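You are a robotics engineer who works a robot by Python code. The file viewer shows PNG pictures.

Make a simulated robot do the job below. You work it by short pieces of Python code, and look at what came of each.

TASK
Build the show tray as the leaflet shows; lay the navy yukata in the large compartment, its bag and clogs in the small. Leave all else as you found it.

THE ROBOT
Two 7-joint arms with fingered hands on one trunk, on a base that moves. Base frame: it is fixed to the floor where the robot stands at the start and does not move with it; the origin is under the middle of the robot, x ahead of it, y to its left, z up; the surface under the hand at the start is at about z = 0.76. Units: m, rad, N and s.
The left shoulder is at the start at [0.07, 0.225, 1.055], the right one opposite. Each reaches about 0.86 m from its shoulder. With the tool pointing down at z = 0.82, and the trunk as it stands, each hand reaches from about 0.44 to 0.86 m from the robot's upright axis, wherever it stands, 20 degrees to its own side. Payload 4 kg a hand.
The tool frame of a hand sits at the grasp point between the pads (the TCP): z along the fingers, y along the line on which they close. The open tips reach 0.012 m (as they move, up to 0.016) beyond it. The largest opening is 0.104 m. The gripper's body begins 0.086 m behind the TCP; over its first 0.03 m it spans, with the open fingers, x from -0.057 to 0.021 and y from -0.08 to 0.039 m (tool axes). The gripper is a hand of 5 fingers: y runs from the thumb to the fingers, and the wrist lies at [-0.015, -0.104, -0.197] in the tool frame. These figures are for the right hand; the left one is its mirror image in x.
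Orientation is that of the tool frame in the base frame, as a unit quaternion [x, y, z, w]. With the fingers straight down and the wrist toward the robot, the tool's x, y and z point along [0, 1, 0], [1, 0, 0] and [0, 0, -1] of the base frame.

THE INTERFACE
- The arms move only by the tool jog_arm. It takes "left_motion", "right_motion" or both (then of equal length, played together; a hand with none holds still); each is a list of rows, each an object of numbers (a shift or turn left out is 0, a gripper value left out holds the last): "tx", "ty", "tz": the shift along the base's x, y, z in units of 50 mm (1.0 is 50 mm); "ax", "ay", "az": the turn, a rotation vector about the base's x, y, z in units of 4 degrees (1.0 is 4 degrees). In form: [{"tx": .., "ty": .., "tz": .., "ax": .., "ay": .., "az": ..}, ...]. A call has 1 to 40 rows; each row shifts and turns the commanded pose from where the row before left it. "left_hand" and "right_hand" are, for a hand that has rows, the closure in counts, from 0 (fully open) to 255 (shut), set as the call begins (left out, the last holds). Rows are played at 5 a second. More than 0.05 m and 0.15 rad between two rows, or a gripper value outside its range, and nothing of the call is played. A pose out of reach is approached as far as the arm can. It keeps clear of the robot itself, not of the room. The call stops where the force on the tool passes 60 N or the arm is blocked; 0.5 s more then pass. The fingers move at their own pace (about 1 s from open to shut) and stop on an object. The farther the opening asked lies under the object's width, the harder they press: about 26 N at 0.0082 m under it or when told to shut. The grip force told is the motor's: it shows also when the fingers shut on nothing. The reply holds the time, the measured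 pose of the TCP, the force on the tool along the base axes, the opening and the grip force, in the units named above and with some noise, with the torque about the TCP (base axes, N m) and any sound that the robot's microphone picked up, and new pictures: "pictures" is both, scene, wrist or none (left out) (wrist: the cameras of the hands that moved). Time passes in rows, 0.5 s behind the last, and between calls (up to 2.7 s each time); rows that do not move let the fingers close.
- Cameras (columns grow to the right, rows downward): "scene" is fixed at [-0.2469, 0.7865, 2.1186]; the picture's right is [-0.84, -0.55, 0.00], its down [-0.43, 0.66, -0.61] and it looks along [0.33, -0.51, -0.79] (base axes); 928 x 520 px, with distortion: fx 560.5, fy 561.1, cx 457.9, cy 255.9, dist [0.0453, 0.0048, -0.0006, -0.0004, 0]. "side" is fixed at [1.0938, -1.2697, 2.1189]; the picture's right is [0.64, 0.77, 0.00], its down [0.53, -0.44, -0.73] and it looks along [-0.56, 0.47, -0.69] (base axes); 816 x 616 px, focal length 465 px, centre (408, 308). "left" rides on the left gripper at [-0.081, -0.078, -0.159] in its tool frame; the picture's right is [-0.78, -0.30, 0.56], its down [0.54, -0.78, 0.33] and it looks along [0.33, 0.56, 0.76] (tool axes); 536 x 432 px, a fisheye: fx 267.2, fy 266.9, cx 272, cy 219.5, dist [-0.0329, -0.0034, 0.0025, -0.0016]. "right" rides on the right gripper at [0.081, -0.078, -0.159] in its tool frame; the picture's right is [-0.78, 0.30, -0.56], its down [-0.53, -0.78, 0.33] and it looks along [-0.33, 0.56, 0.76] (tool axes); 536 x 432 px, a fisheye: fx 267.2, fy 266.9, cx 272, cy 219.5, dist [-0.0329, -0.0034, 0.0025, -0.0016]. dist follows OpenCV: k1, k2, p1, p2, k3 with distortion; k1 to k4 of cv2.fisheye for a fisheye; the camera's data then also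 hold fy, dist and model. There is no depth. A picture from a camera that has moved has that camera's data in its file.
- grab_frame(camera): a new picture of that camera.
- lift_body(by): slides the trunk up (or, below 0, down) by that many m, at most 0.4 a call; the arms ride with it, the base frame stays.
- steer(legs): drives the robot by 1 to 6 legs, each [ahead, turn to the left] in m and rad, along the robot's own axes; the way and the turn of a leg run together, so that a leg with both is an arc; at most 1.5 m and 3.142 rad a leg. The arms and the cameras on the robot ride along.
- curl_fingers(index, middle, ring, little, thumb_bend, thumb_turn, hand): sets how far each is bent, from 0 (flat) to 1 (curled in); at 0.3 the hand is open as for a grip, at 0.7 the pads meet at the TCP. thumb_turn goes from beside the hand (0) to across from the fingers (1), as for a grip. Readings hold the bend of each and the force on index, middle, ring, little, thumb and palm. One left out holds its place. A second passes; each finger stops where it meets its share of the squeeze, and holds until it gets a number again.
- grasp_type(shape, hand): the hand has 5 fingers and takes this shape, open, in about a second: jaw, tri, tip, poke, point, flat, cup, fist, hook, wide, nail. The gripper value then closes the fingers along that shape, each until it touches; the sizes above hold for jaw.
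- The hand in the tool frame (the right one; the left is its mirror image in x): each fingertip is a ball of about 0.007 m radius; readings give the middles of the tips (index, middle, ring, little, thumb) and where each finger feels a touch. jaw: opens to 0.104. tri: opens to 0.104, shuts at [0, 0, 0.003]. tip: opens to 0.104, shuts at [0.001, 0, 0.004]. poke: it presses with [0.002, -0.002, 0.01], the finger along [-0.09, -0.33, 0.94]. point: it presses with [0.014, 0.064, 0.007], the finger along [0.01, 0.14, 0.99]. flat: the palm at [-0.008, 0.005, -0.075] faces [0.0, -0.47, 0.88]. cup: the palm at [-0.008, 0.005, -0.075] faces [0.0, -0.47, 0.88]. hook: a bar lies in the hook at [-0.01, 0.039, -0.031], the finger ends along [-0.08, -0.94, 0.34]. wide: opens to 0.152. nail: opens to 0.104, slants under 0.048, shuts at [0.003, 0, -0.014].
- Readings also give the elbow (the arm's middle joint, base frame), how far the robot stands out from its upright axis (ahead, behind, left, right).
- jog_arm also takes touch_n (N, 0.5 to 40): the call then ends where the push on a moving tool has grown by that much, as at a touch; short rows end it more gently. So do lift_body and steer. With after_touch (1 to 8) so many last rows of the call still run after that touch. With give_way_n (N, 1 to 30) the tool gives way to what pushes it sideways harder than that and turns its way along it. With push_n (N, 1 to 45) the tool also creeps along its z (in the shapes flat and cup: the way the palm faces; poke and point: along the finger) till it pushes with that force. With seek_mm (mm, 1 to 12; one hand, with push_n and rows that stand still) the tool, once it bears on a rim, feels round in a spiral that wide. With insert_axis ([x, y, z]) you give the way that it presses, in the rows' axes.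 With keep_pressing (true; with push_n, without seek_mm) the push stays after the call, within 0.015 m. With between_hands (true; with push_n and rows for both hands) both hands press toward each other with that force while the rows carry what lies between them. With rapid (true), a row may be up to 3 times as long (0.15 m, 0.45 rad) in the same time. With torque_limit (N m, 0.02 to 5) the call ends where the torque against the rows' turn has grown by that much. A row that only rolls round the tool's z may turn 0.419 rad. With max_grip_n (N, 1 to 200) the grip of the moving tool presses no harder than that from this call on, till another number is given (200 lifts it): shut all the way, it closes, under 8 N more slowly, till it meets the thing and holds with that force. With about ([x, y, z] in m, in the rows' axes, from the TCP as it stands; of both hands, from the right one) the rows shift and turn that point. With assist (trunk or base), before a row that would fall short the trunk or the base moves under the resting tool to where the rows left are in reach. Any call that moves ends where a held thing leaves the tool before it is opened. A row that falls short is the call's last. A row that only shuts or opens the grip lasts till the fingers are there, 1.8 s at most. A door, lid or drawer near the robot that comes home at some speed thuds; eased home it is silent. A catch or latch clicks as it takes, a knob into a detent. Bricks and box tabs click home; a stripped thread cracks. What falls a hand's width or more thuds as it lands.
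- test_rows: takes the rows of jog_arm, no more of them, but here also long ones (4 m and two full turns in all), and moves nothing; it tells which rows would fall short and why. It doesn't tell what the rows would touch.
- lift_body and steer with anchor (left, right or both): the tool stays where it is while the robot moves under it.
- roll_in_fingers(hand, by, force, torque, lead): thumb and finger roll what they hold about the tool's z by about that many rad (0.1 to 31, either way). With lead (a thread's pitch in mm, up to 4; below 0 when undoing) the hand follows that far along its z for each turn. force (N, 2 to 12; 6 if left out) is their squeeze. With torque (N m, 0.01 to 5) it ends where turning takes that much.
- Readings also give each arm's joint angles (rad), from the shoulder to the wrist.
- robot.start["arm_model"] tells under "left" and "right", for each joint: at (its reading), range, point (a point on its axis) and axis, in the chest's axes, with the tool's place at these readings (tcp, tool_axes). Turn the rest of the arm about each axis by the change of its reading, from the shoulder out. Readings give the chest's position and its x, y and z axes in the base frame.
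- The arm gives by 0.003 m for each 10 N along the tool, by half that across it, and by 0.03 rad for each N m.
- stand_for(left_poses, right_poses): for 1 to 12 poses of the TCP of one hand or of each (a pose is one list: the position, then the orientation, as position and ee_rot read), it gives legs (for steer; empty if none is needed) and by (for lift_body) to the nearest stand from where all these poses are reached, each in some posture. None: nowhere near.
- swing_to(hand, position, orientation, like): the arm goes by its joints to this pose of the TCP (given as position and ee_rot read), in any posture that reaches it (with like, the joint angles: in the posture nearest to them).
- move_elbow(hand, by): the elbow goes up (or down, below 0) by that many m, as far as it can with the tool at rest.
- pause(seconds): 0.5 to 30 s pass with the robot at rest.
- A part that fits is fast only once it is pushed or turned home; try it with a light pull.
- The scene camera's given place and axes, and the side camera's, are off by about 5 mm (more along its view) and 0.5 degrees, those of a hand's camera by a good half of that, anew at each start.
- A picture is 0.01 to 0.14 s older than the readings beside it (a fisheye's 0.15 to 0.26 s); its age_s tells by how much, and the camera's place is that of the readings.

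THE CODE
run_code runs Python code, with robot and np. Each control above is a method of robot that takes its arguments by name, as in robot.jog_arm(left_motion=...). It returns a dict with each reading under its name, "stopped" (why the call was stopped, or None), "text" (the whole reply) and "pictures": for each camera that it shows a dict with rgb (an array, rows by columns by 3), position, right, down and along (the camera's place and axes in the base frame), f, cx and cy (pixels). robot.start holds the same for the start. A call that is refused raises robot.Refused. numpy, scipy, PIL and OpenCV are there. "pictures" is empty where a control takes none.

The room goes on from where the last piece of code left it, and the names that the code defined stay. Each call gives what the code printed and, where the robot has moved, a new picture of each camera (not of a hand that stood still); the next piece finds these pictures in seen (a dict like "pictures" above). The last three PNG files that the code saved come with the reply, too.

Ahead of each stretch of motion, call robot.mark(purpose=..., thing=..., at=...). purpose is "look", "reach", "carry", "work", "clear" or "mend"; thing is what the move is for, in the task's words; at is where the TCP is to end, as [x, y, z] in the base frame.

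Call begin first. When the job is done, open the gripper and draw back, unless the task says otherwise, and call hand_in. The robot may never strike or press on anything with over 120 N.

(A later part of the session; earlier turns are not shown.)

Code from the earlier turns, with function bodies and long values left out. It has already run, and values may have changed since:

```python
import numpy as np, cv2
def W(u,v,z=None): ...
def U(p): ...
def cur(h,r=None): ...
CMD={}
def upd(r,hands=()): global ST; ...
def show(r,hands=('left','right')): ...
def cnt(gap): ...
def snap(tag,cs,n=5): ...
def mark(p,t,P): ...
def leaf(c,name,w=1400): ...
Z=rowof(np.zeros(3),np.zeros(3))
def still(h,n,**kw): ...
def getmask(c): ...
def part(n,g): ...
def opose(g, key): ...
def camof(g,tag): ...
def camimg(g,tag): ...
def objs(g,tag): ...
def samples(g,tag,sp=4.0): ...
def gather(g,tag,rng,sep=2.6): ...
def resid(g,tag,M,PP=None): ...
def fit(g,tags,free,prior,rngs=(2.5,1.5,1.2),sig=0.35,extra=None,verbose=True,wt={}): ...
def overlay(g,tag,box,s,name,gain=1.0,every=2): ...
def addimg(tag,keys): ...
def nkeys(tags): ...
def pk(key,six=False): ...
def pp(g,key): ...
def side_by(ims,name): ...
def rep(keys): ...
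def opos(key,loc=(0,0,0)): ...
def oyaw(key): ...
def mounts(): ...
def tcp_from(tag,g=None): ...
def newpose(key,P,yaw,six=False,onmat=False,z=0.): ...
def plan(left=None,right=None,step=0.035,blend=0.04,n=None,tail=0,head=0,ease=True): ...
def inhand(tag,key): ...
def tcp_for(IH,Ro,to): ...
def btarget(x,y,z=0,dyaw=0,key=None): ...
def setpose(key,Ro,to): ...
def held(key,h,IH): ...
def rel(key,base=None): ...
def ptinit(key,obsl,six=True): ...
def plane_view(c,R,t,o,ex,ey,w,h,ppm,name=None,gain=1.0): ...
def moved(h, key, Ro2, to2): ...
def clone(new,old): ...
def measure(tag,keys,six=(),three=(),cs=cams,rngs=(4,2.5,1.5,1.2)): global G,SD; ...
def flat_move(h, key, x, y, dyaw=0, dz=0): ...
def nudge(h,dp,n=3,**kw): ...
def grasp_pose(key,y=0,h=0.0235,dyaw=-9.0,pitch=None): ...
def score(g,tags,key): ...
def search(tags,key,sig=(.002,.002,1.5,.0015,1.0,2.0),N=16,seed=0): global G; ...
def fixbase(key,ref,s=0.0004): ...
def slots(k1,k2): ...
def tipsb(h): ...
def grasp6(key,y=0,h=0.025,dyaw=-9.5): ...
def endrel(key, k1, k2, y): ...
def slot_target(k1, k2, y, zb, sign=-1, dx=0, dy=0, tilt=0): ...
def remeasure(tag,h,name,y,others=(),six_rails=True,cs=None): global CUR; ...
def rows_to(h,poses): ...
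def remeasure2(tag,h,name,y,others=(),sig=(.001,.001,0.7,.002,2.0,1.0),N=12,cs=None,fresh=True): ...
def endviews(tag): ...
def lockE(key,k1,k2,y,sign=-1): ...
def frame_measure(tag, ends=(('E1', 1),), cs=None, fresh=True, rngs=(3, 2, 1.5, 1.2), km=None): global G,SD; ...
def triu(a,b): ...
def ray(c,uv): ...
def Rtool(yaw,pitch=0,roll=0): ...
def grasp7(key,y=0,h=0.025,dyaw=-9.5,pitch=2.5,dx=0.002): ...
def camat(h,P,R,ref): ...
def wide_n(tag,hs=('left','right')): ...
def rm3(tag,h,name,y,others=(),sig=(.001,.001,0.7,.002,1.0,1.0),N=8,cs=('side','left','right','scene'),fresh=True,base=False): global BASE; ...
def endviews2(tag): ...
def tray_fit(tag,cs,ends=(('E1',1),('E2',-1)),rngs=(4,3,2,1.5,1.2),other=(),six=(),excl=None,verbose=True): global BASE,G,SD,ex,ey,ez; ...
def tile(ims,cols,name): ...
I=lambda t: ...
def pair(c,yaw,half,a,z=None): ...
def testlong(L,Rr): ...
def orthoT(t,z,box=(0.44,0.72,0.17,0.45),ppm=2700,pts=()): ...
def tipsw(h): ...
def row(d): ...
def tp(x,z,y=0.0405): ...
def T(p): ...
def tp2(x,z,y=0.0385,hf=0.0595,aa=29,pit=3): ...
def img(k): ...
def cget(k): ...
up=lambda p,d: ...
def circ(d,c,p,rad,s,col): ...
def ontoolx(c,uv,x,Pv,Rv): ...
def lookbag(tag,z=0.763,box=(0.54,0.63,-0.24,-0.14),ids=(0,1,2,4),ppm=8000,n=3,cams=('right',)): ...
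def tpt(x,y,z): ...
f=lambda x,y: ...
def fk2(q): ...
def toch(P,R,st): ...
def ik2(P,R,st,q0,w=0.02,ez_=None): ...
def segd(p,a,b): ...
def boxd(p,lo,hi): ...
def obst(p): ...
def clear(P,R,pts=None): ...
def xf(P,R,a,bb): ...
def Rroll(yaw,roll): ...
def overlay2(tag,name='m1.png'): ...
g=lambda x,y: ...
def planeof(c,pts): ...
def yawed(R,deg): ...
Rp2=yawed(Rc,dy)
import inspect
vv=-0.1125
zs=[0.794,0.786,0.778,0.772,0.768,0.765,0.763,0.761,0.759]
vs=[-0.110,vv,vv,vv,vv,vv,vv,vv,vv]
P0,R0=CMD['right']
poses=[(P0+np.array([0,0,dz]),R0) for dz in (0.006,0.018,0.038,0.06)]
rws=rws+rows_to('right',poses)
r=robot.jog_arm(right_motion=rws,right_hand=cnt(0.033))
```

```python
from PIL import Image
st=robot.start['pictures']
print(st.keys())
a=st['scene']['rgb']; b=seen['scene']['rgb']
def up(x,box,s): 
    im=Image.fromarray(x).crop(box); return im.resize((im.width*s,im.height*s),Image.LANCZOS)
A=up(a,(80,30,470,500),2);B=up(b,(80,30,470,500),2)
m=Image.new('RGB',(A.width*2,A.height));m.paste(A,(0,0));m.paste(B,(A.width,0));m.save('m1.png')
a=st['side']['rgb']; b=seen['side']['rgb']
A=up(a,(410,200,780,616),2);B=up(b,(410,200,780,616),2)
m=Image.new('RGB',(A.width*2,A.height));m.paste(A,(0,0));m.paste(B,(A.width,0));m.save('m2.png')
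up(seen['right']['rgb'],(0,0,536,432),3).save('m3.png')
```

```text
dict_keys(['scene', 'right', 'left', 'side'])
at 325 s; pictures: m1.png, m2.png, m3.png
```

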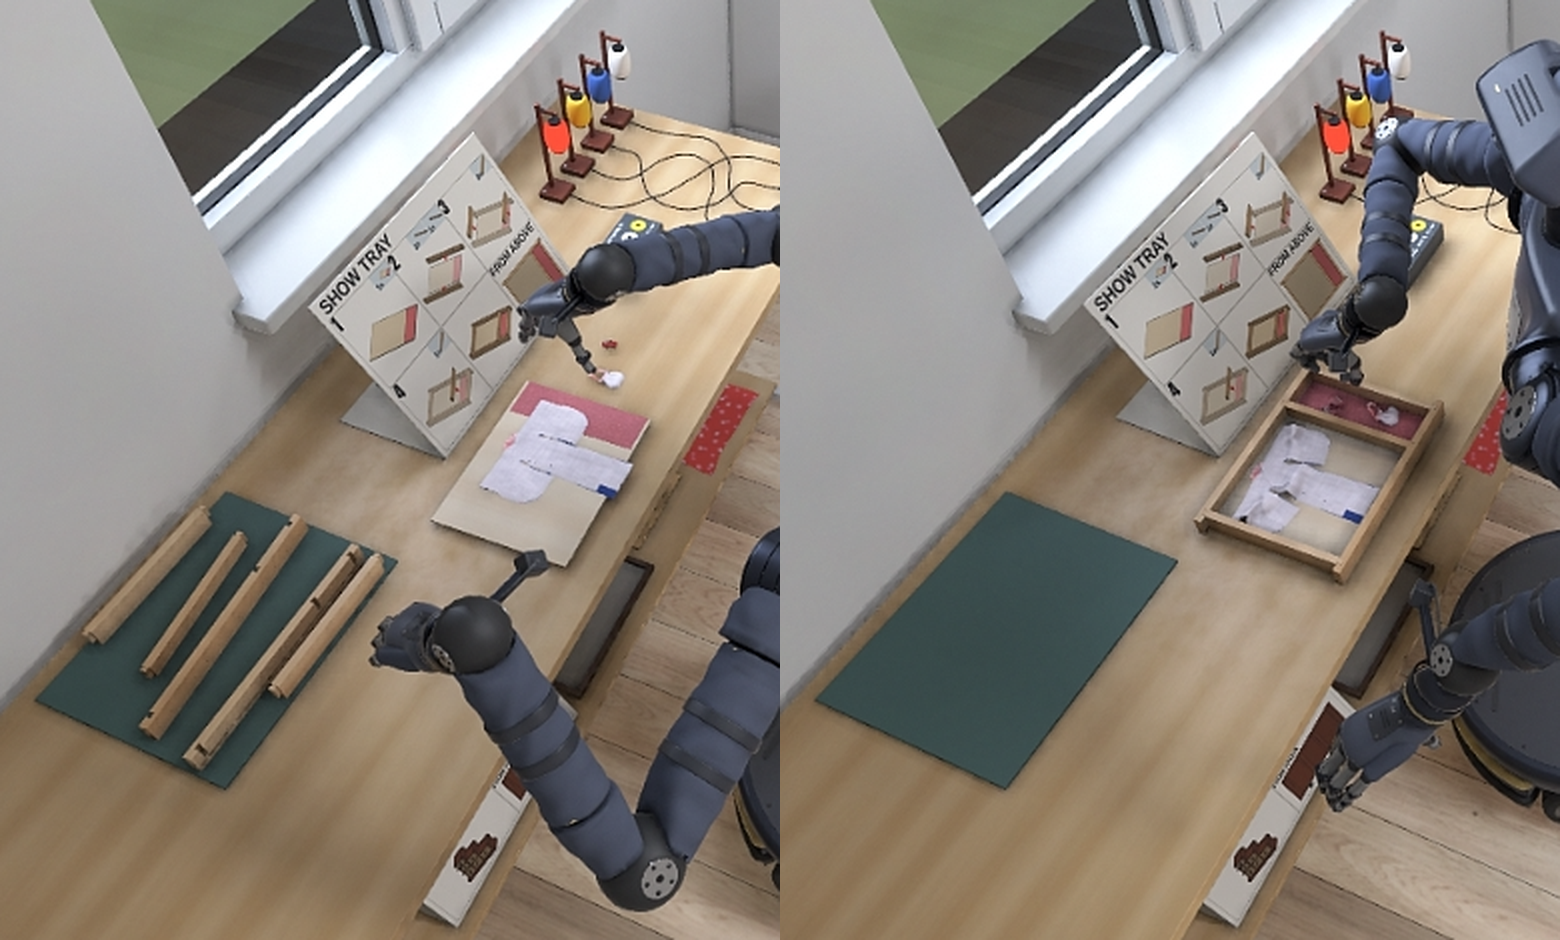

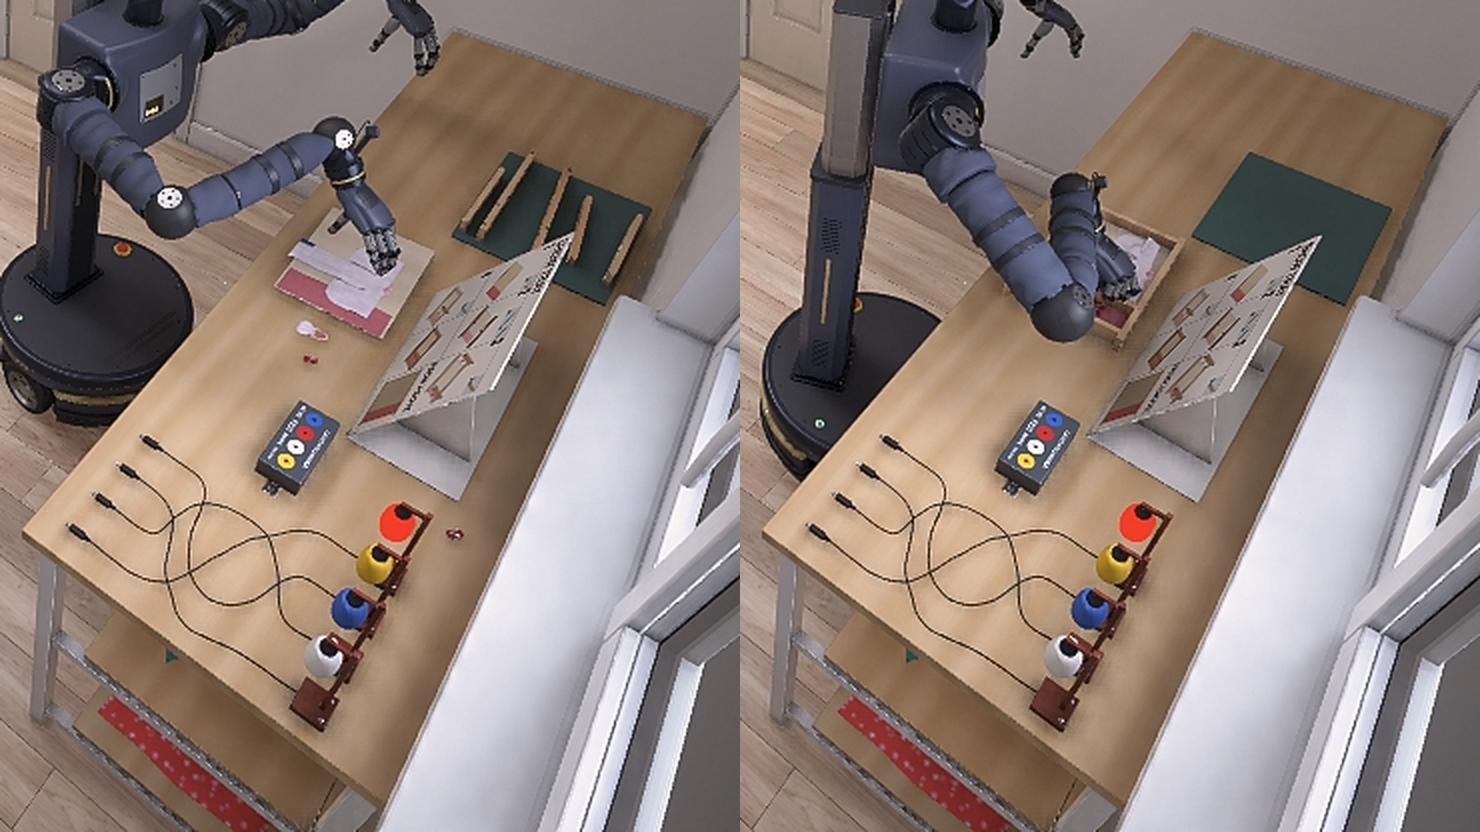

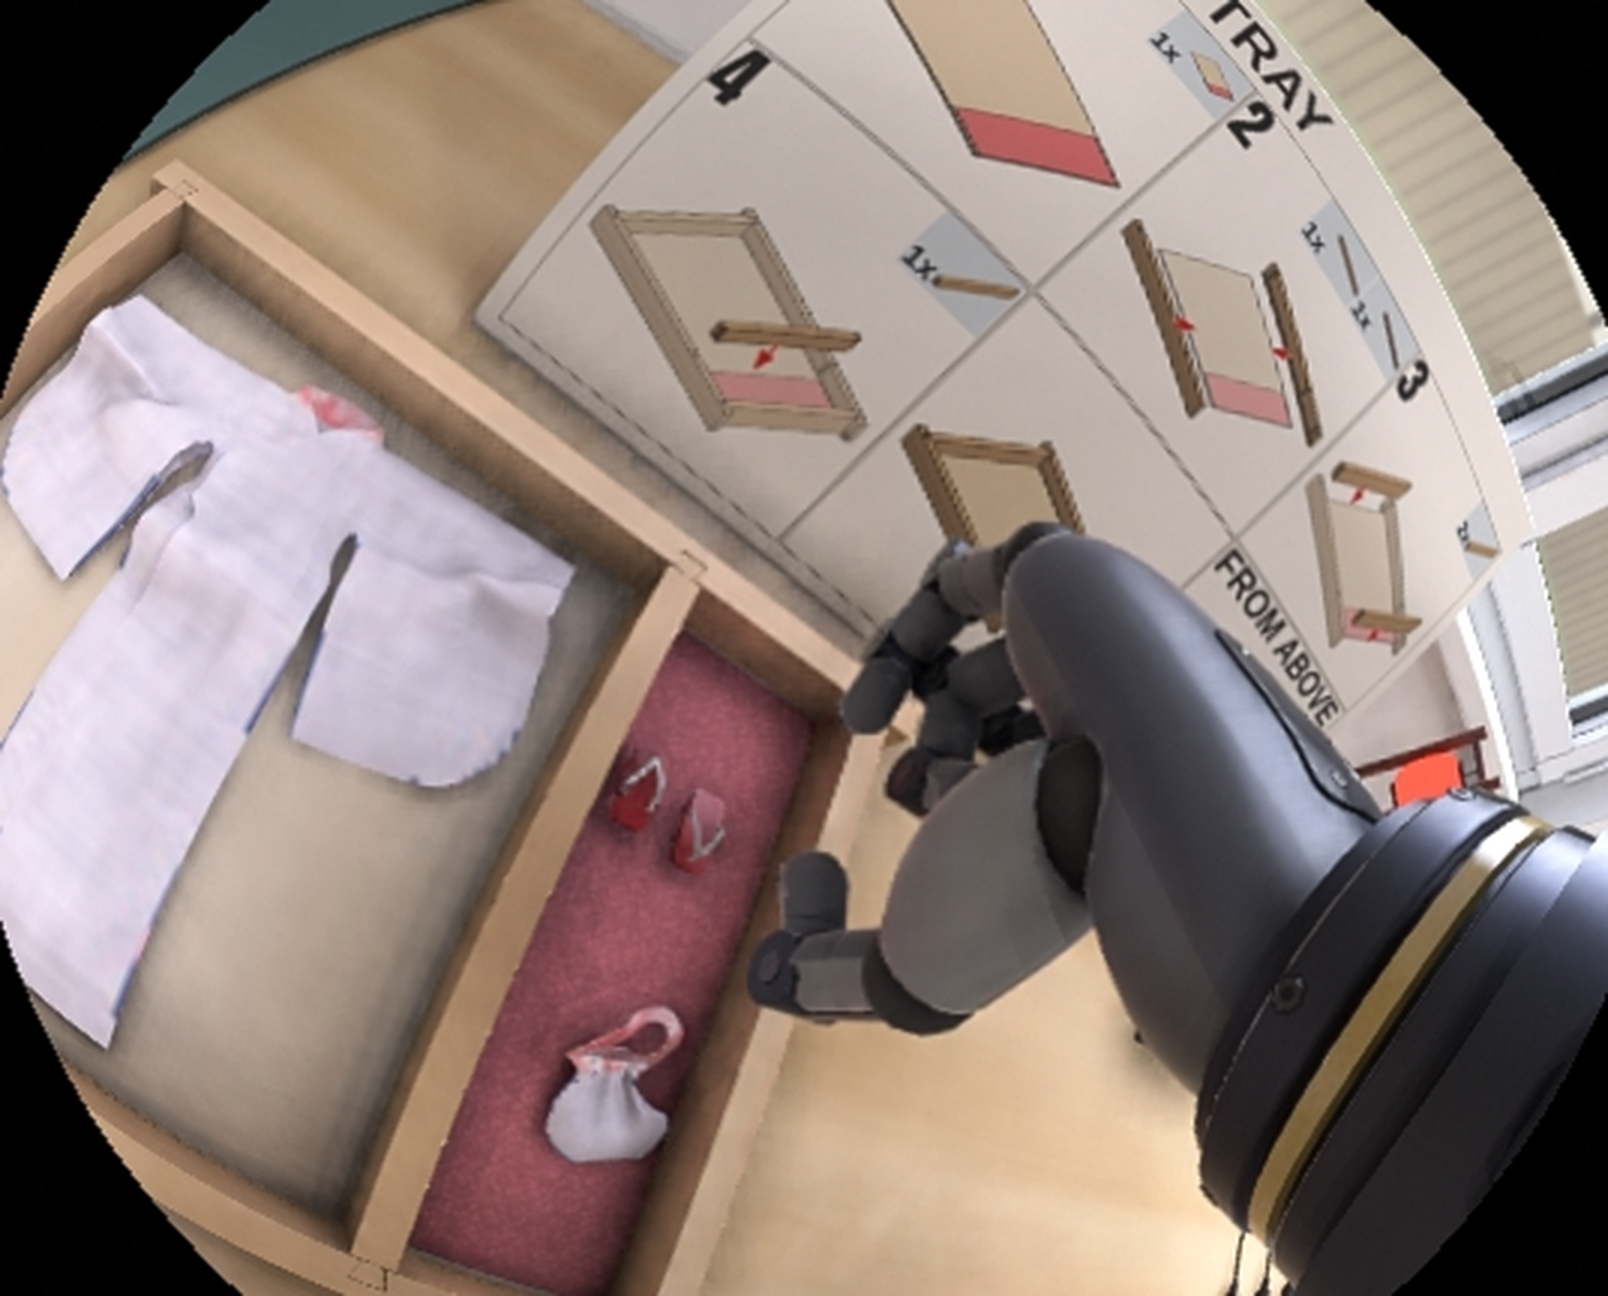

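```python
P0,R0=CMD['right']
for tgt in [W(0.58,-0.27,0.92),W(0.55,-0.30,0.92),W(0.60,-0.25,0.90)]:
    n=6
    poses=[(P0+(tgt-P0)*k/n+np.array([0,0,0.015*np.sin(np.pi*k/n)]),R0) for k in range(1,n+1)]
    rws=rows_to('right',poses)
    t=robot.test_rows(right_motion=rws)
    print(U(tgt),t['text'][:400])
    try: print([clear(*p) for p in poses][-1])
    except Exception as e: print(e)
```

```text
[ 0.58 -0.27  0.92] right hand would fall short: row 3, 4, 5, 6 (row 3: joint 4 at its end (1 is at the shoulder); short by 0.033 m and 0.0 rad; the last pose is in reach with the trunk moved by 0.15 m; with assist the robot looks for a place from which the rows are in reach)
right fingertips at the last pose, as now bent (base frame): [[0.641, -0.155, 0.934], [0.615, -0.169, 0.967], [0.615, -0.185, 0.976], [0.616, -
{'leaf': (np.float64(0.1767), 'pip'), 'lant': (np.float64(0.3361), 'lit'), 'sill': (np.float64(0.3514), 'pip'), 'box': (np.float64(0.1578), 'tip'), 'foot': (np.float64(0.2101), 'dip')}
[ 0.55 -0.3   0.92] right hand would fall short: row 2, 3, 4, 5, 6 (row 2: joint 4 at its end (1 is at the shoulder); short by 0.014 m and 0.0 rad; the last pose is in reach with the trunk moved by 0.2 m; with assist the robot looks for a place from which the rows are in reach)
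right fingertips at the last pose, as now bent (base frame): [[0.617, -0.19, 0.934], [0.591, -0.204, 0.967], [0.591, -0.22, 0.976], [0.592, -
{'leaf': (np.float64(0.2028), 'pip'), 'lant': (np.float64(0.3396), 'lit'), 'sill': (np.float64(0.3814), 'pip'), 'box': (np.float64(0.1574), 'tip'), 'foot': (np.float64(0.2285), 'dip')}
[ 0.6  -0.25  0.9 ] right hand would fall short: row 3, 4, 5, 6 (row 3: joint 4 at its end (1 is at the shoulder); short by 0.015 m and 0.0 rad; the last pose is in reach with the trunk moved by 0.15 m; with assist the robot looks for a place from which the rows are in reach)
right fingertips at the last pose, as now bent (base frame): [[0.657, -0.132, 0.914], [0.631, -0.146, 0.947], [0.631, -0.162, 0.956], [0.632, -
{'leaf': (np.float64(0.1494), 'pip'), 'lant': (np.float64(0.3332), 'lit'), 'sill': (np.float64(0.3313), 'pip'), 'box': (np.float64(0.1489), 'tip'), 'foot': (np.float64(0.1824), 'dip')}
at 325 s; pictures: scene, side
```

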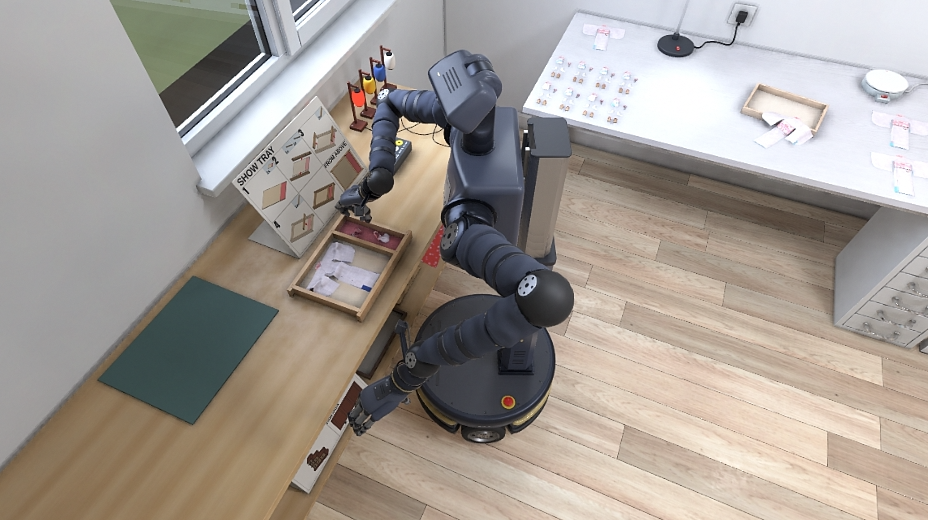

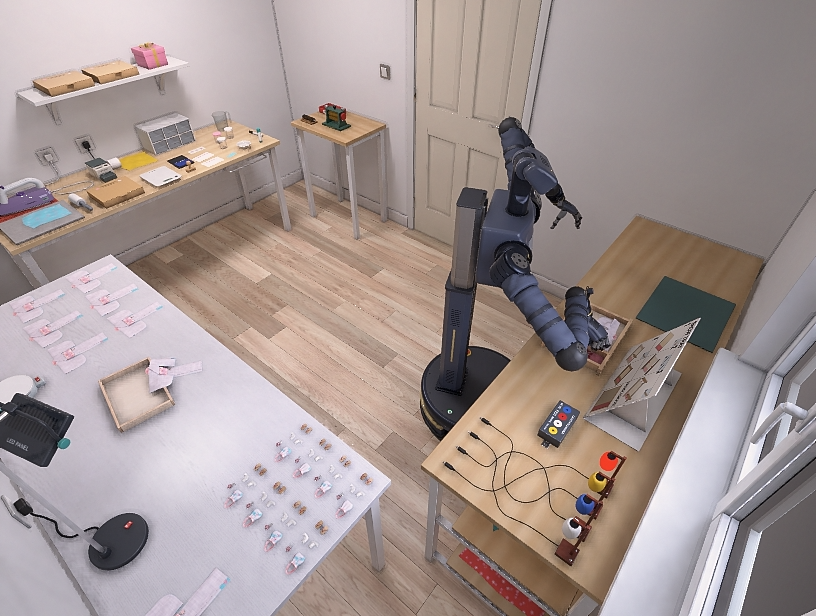

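```python
for tgt in [W(0.637,-0.112,0.95),W(0.645,-0.17,0.95),W(0.65,-0.20,0.96),W(0.66,-0.22,0.95),W(0.65,-0.15,0.97)]:
    n=5
    poses=[(P0+(tgt-P0)*k/n,R0) for k in range(1,n+1)]
    rws=rows_to('right',poses)
    t=robot.test_rows(right_motion=rws)
    print(U(tgt),t['text'][:200].replace('\n',' | '))
    print({k:round(float(v[0]),3) for k,v in clear(*poses[-1]).items()})
```

```text
[ 0.637 -0.112  0.95 ] every row is in reach | right fingertips at the last pose, as now bent (base frame): [[0.669, 0.011, 0.964], [0.643, -0.004, 0.997], [0.643, -0.02, 1.006], [0.644, -0.03, 1.014], [0.621, 0.001, 0.965]]
{'leaf': 0.142, 'lant': 0.434, 'sill': 0.297, 'box': 0.271, 'foot': 0.208}
[ 0.645 -0.17   0.95 ] every row is in reach | right fingertips at the last pose, as now bent (base frame): [[0.687, -0.045, 0.964], [0.661, -0.059, 0.997], [0.661, -0.075, 1.006], [0.662, -0.086, 1.014], [0.639, -0.054, 0.96
{'leaf': 0.135, 'lant': 0.381, 'sill': 0.289, 'box': 0.234, 'foot': 0.205}
[ 0.65 -0.2   0.96] right hand would fall short: row 4, 5 (row 4: joint 4 at its end (1 is at the shoulder); short by 0.016 m and 0.0 rad; the last pose is in reach with the trunk moved by -0.1 m; with assist the robot l
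{'leaf': 0.136, 'lant': 0.356, 'sill': 0.285, 'box': 0.224, 'foot': 0.213}
[ 0.66 -0.22  0.95] right hand would fall short: row 4, 5 (row 4: joint 4 at its end (1 is at the shoulder); short by 0.017 m and 0.0 rad; the last pose is in reach with the trunk moved by 0.1 m; with assist the robot lo
{'leaf': 0.122, 'lant': 0.332, 'sill': 0.274, 'box': 0.203, 'foot': 0.201}
[ 0.65 -0.15  0.97] every row is in reach | right fingertips at the last pose, as now bent (base frame): [[0.688, -0.024, 0.984], [0.662, -0.039, 1.017], [0.662, -0.055, 1.026], [0.663, -0.065, 1.034], [0.64, -0.034, 0.985
{'leaf': 0.141, 'lant': 0.4, 'sill': 0.287, 'box': 0.262, 'foot': 0.223}
at 325 s; pictures: scene, side
```

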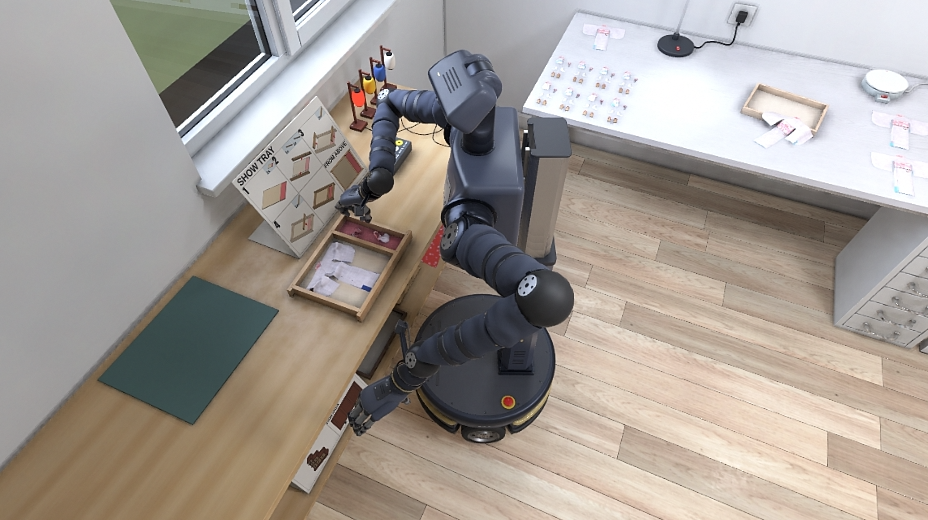

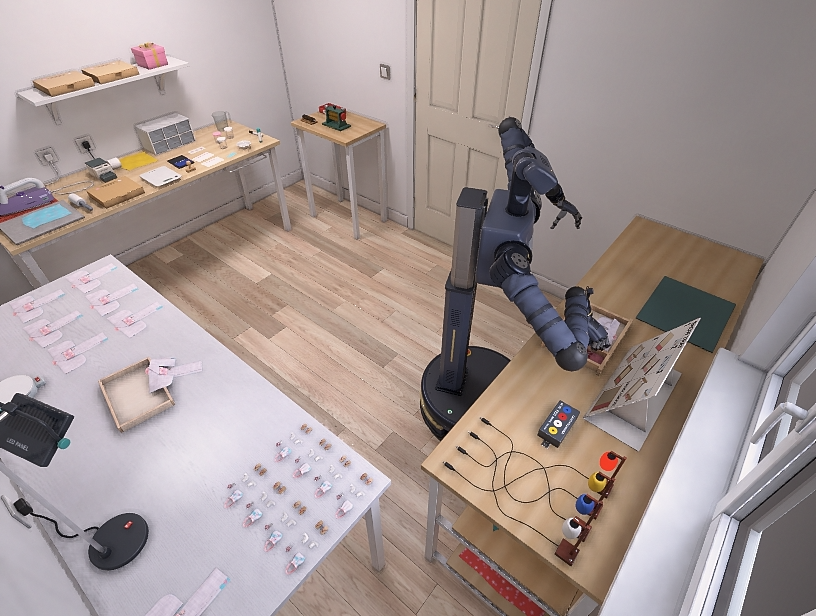

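```python
tgt=W(0.648,-0.145,0.97)
mark('clear','show tray',tgt)
fr=[0.12,0.33,0.58,0.82,1.0]
poses=[(P0+(tgt-P0)*f,R0) for f in fr]
rws=rows_to('right',poses)
r=robot.jog_arm(right_motion=rws,right_hand=0)
upd(r,['right'])
show(r,['right'])
snap('s120',['right','side','scene'],1)
from PIL import Image
up(img('s120right') if False else robot.grab_frame(camera='right')['pictures']['right']['rgb'],(0,60,400,432),3).save('m2.png')
lookbag('s120', z=0.776, box=(0.44,0.73,-0.18,0.17), ppm=2600)
```

```text
> right joints allow a turn about the tool's z of: [1.047, -4.712]
right uvz [ 0.6462 -0.1438  0.9692] yaw 11.38 err mm [0. 0. 0.] rot [0. 0. 0.] F [ 0.7 -0.3  0.6] M [0.02 0.03 0.  ] gap 0.1006 grip 0.1 [0.1, 0.0, 0.1, 0.1, 0.0, 0.1] elbow [ 0.66 -0.44  1.16]
t 326.8 base [0.2196, -0.0923, 0.573] chest z 1.1708
tcp vis [ 0.6475 -0.1422  0.9705] cmd [ 0.6462 -0.1438  0.9692]
[[ 0.7035 -0.1403  0.9675]
 [ 0.6435 -0.1489  1.0176]
 [ 0.6404 -0.1645  1.0268]
 [ 0.6405 -0.1747  1.0345]
 [ 0.5868 -0.1438  0.9677]]
at 327 s; pictures: scene, right, side, m2.png, m1.png
```

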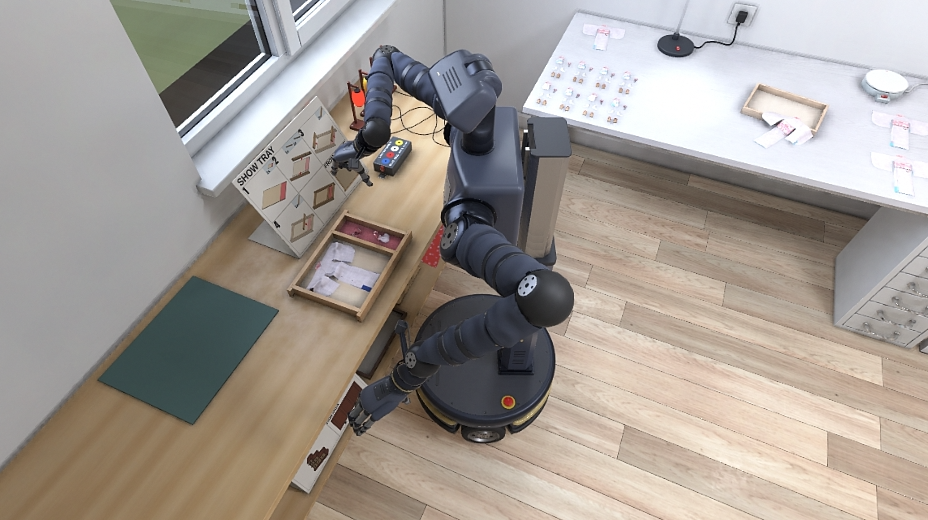

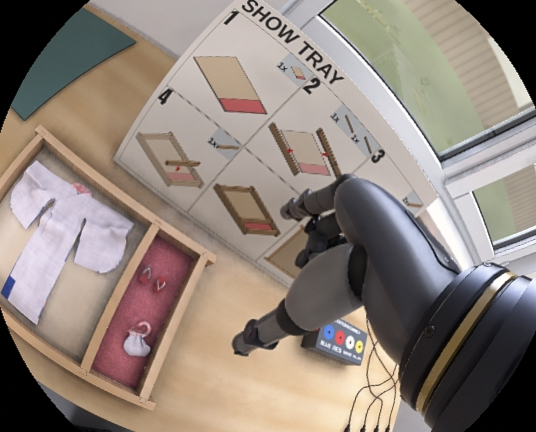

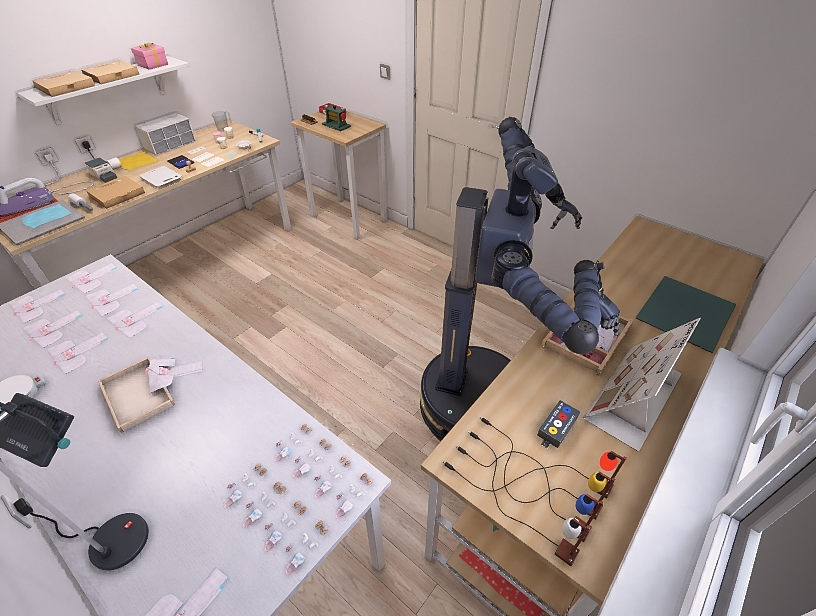

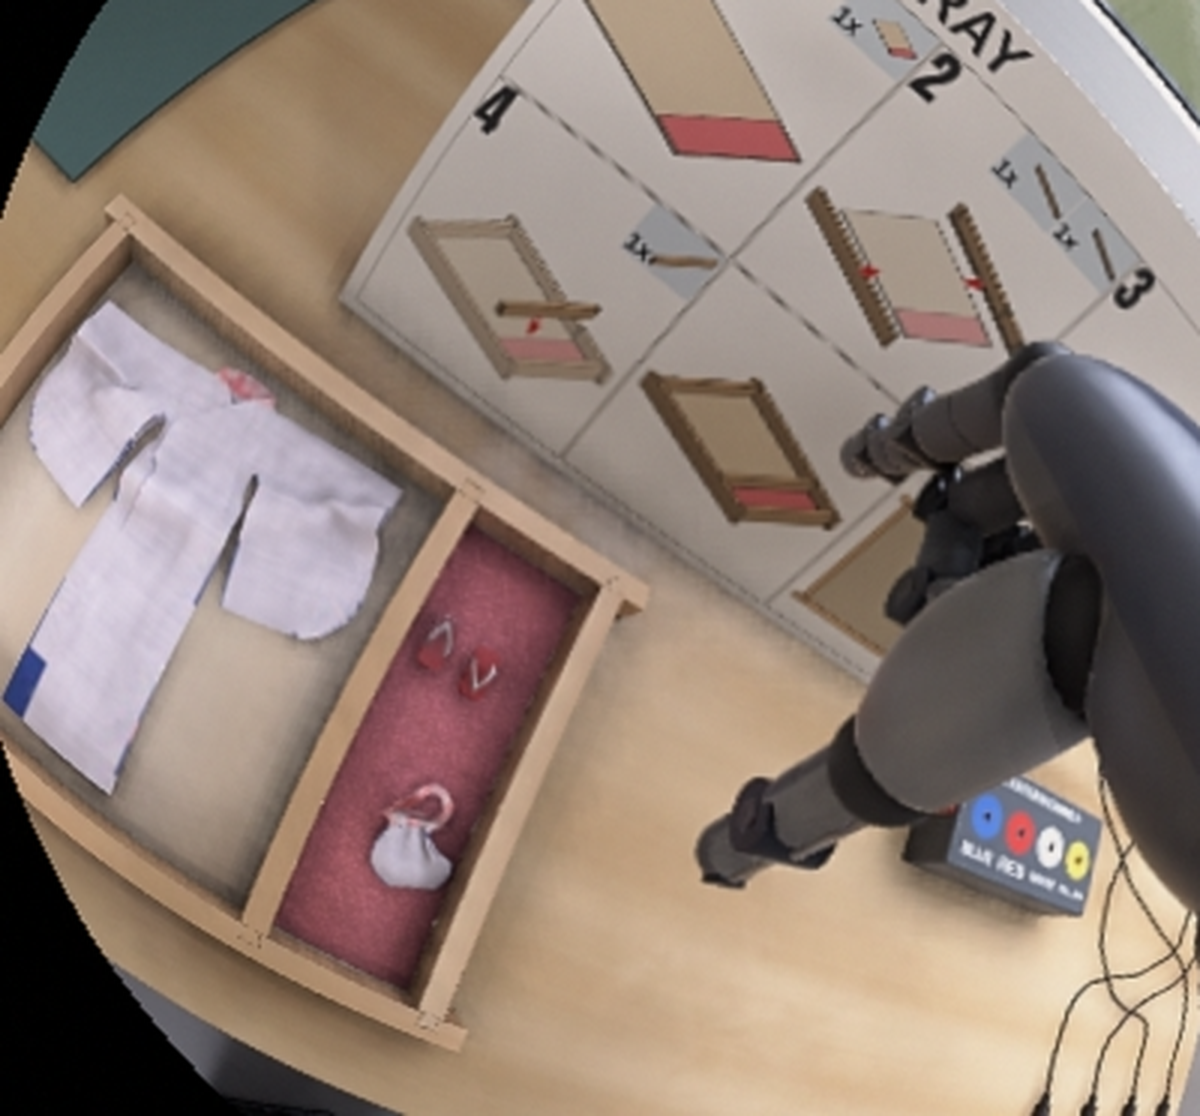

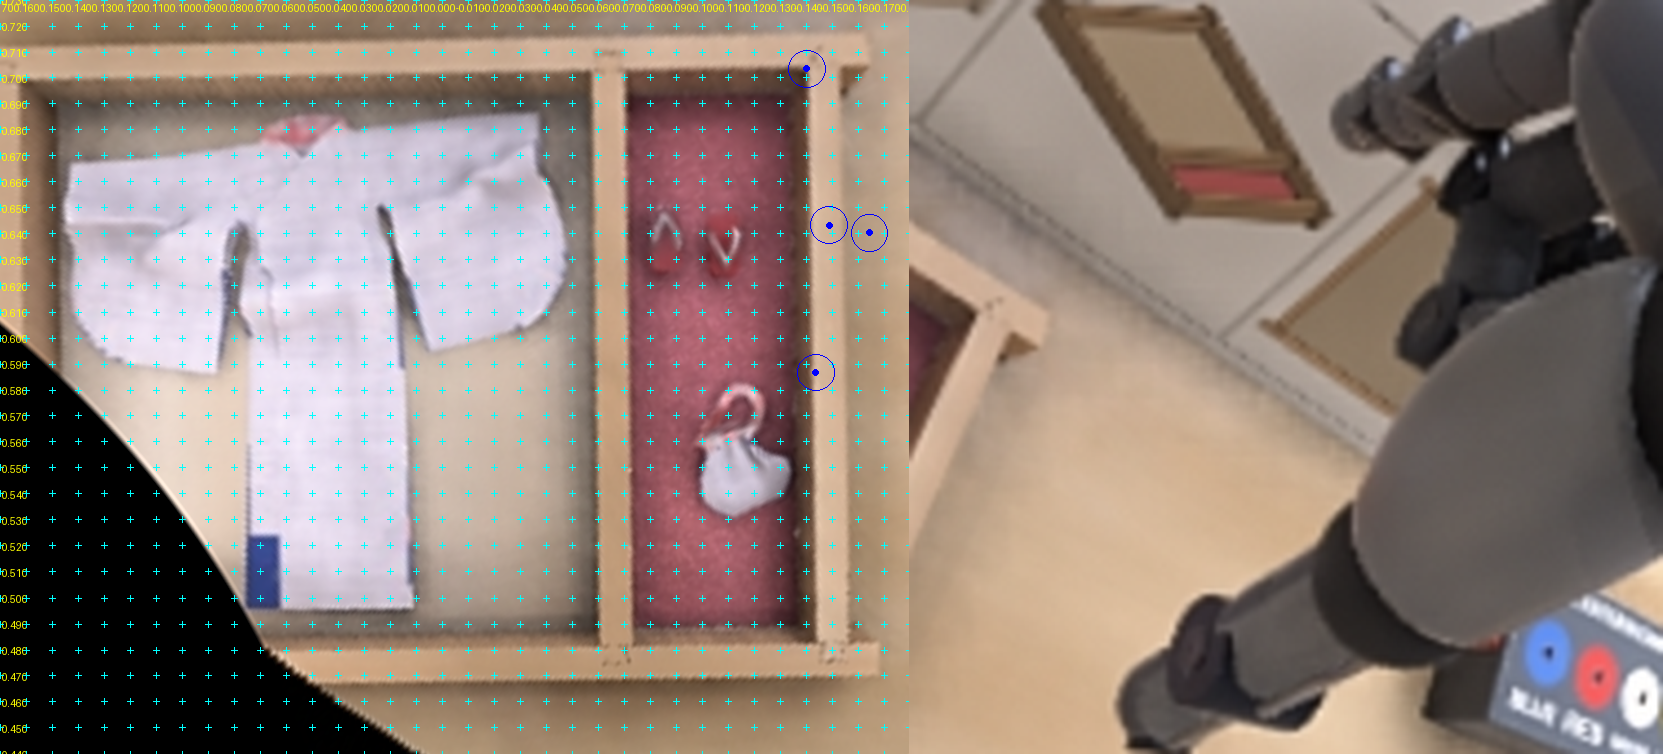

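Request:
hand_in()

```text
Handed in.
```

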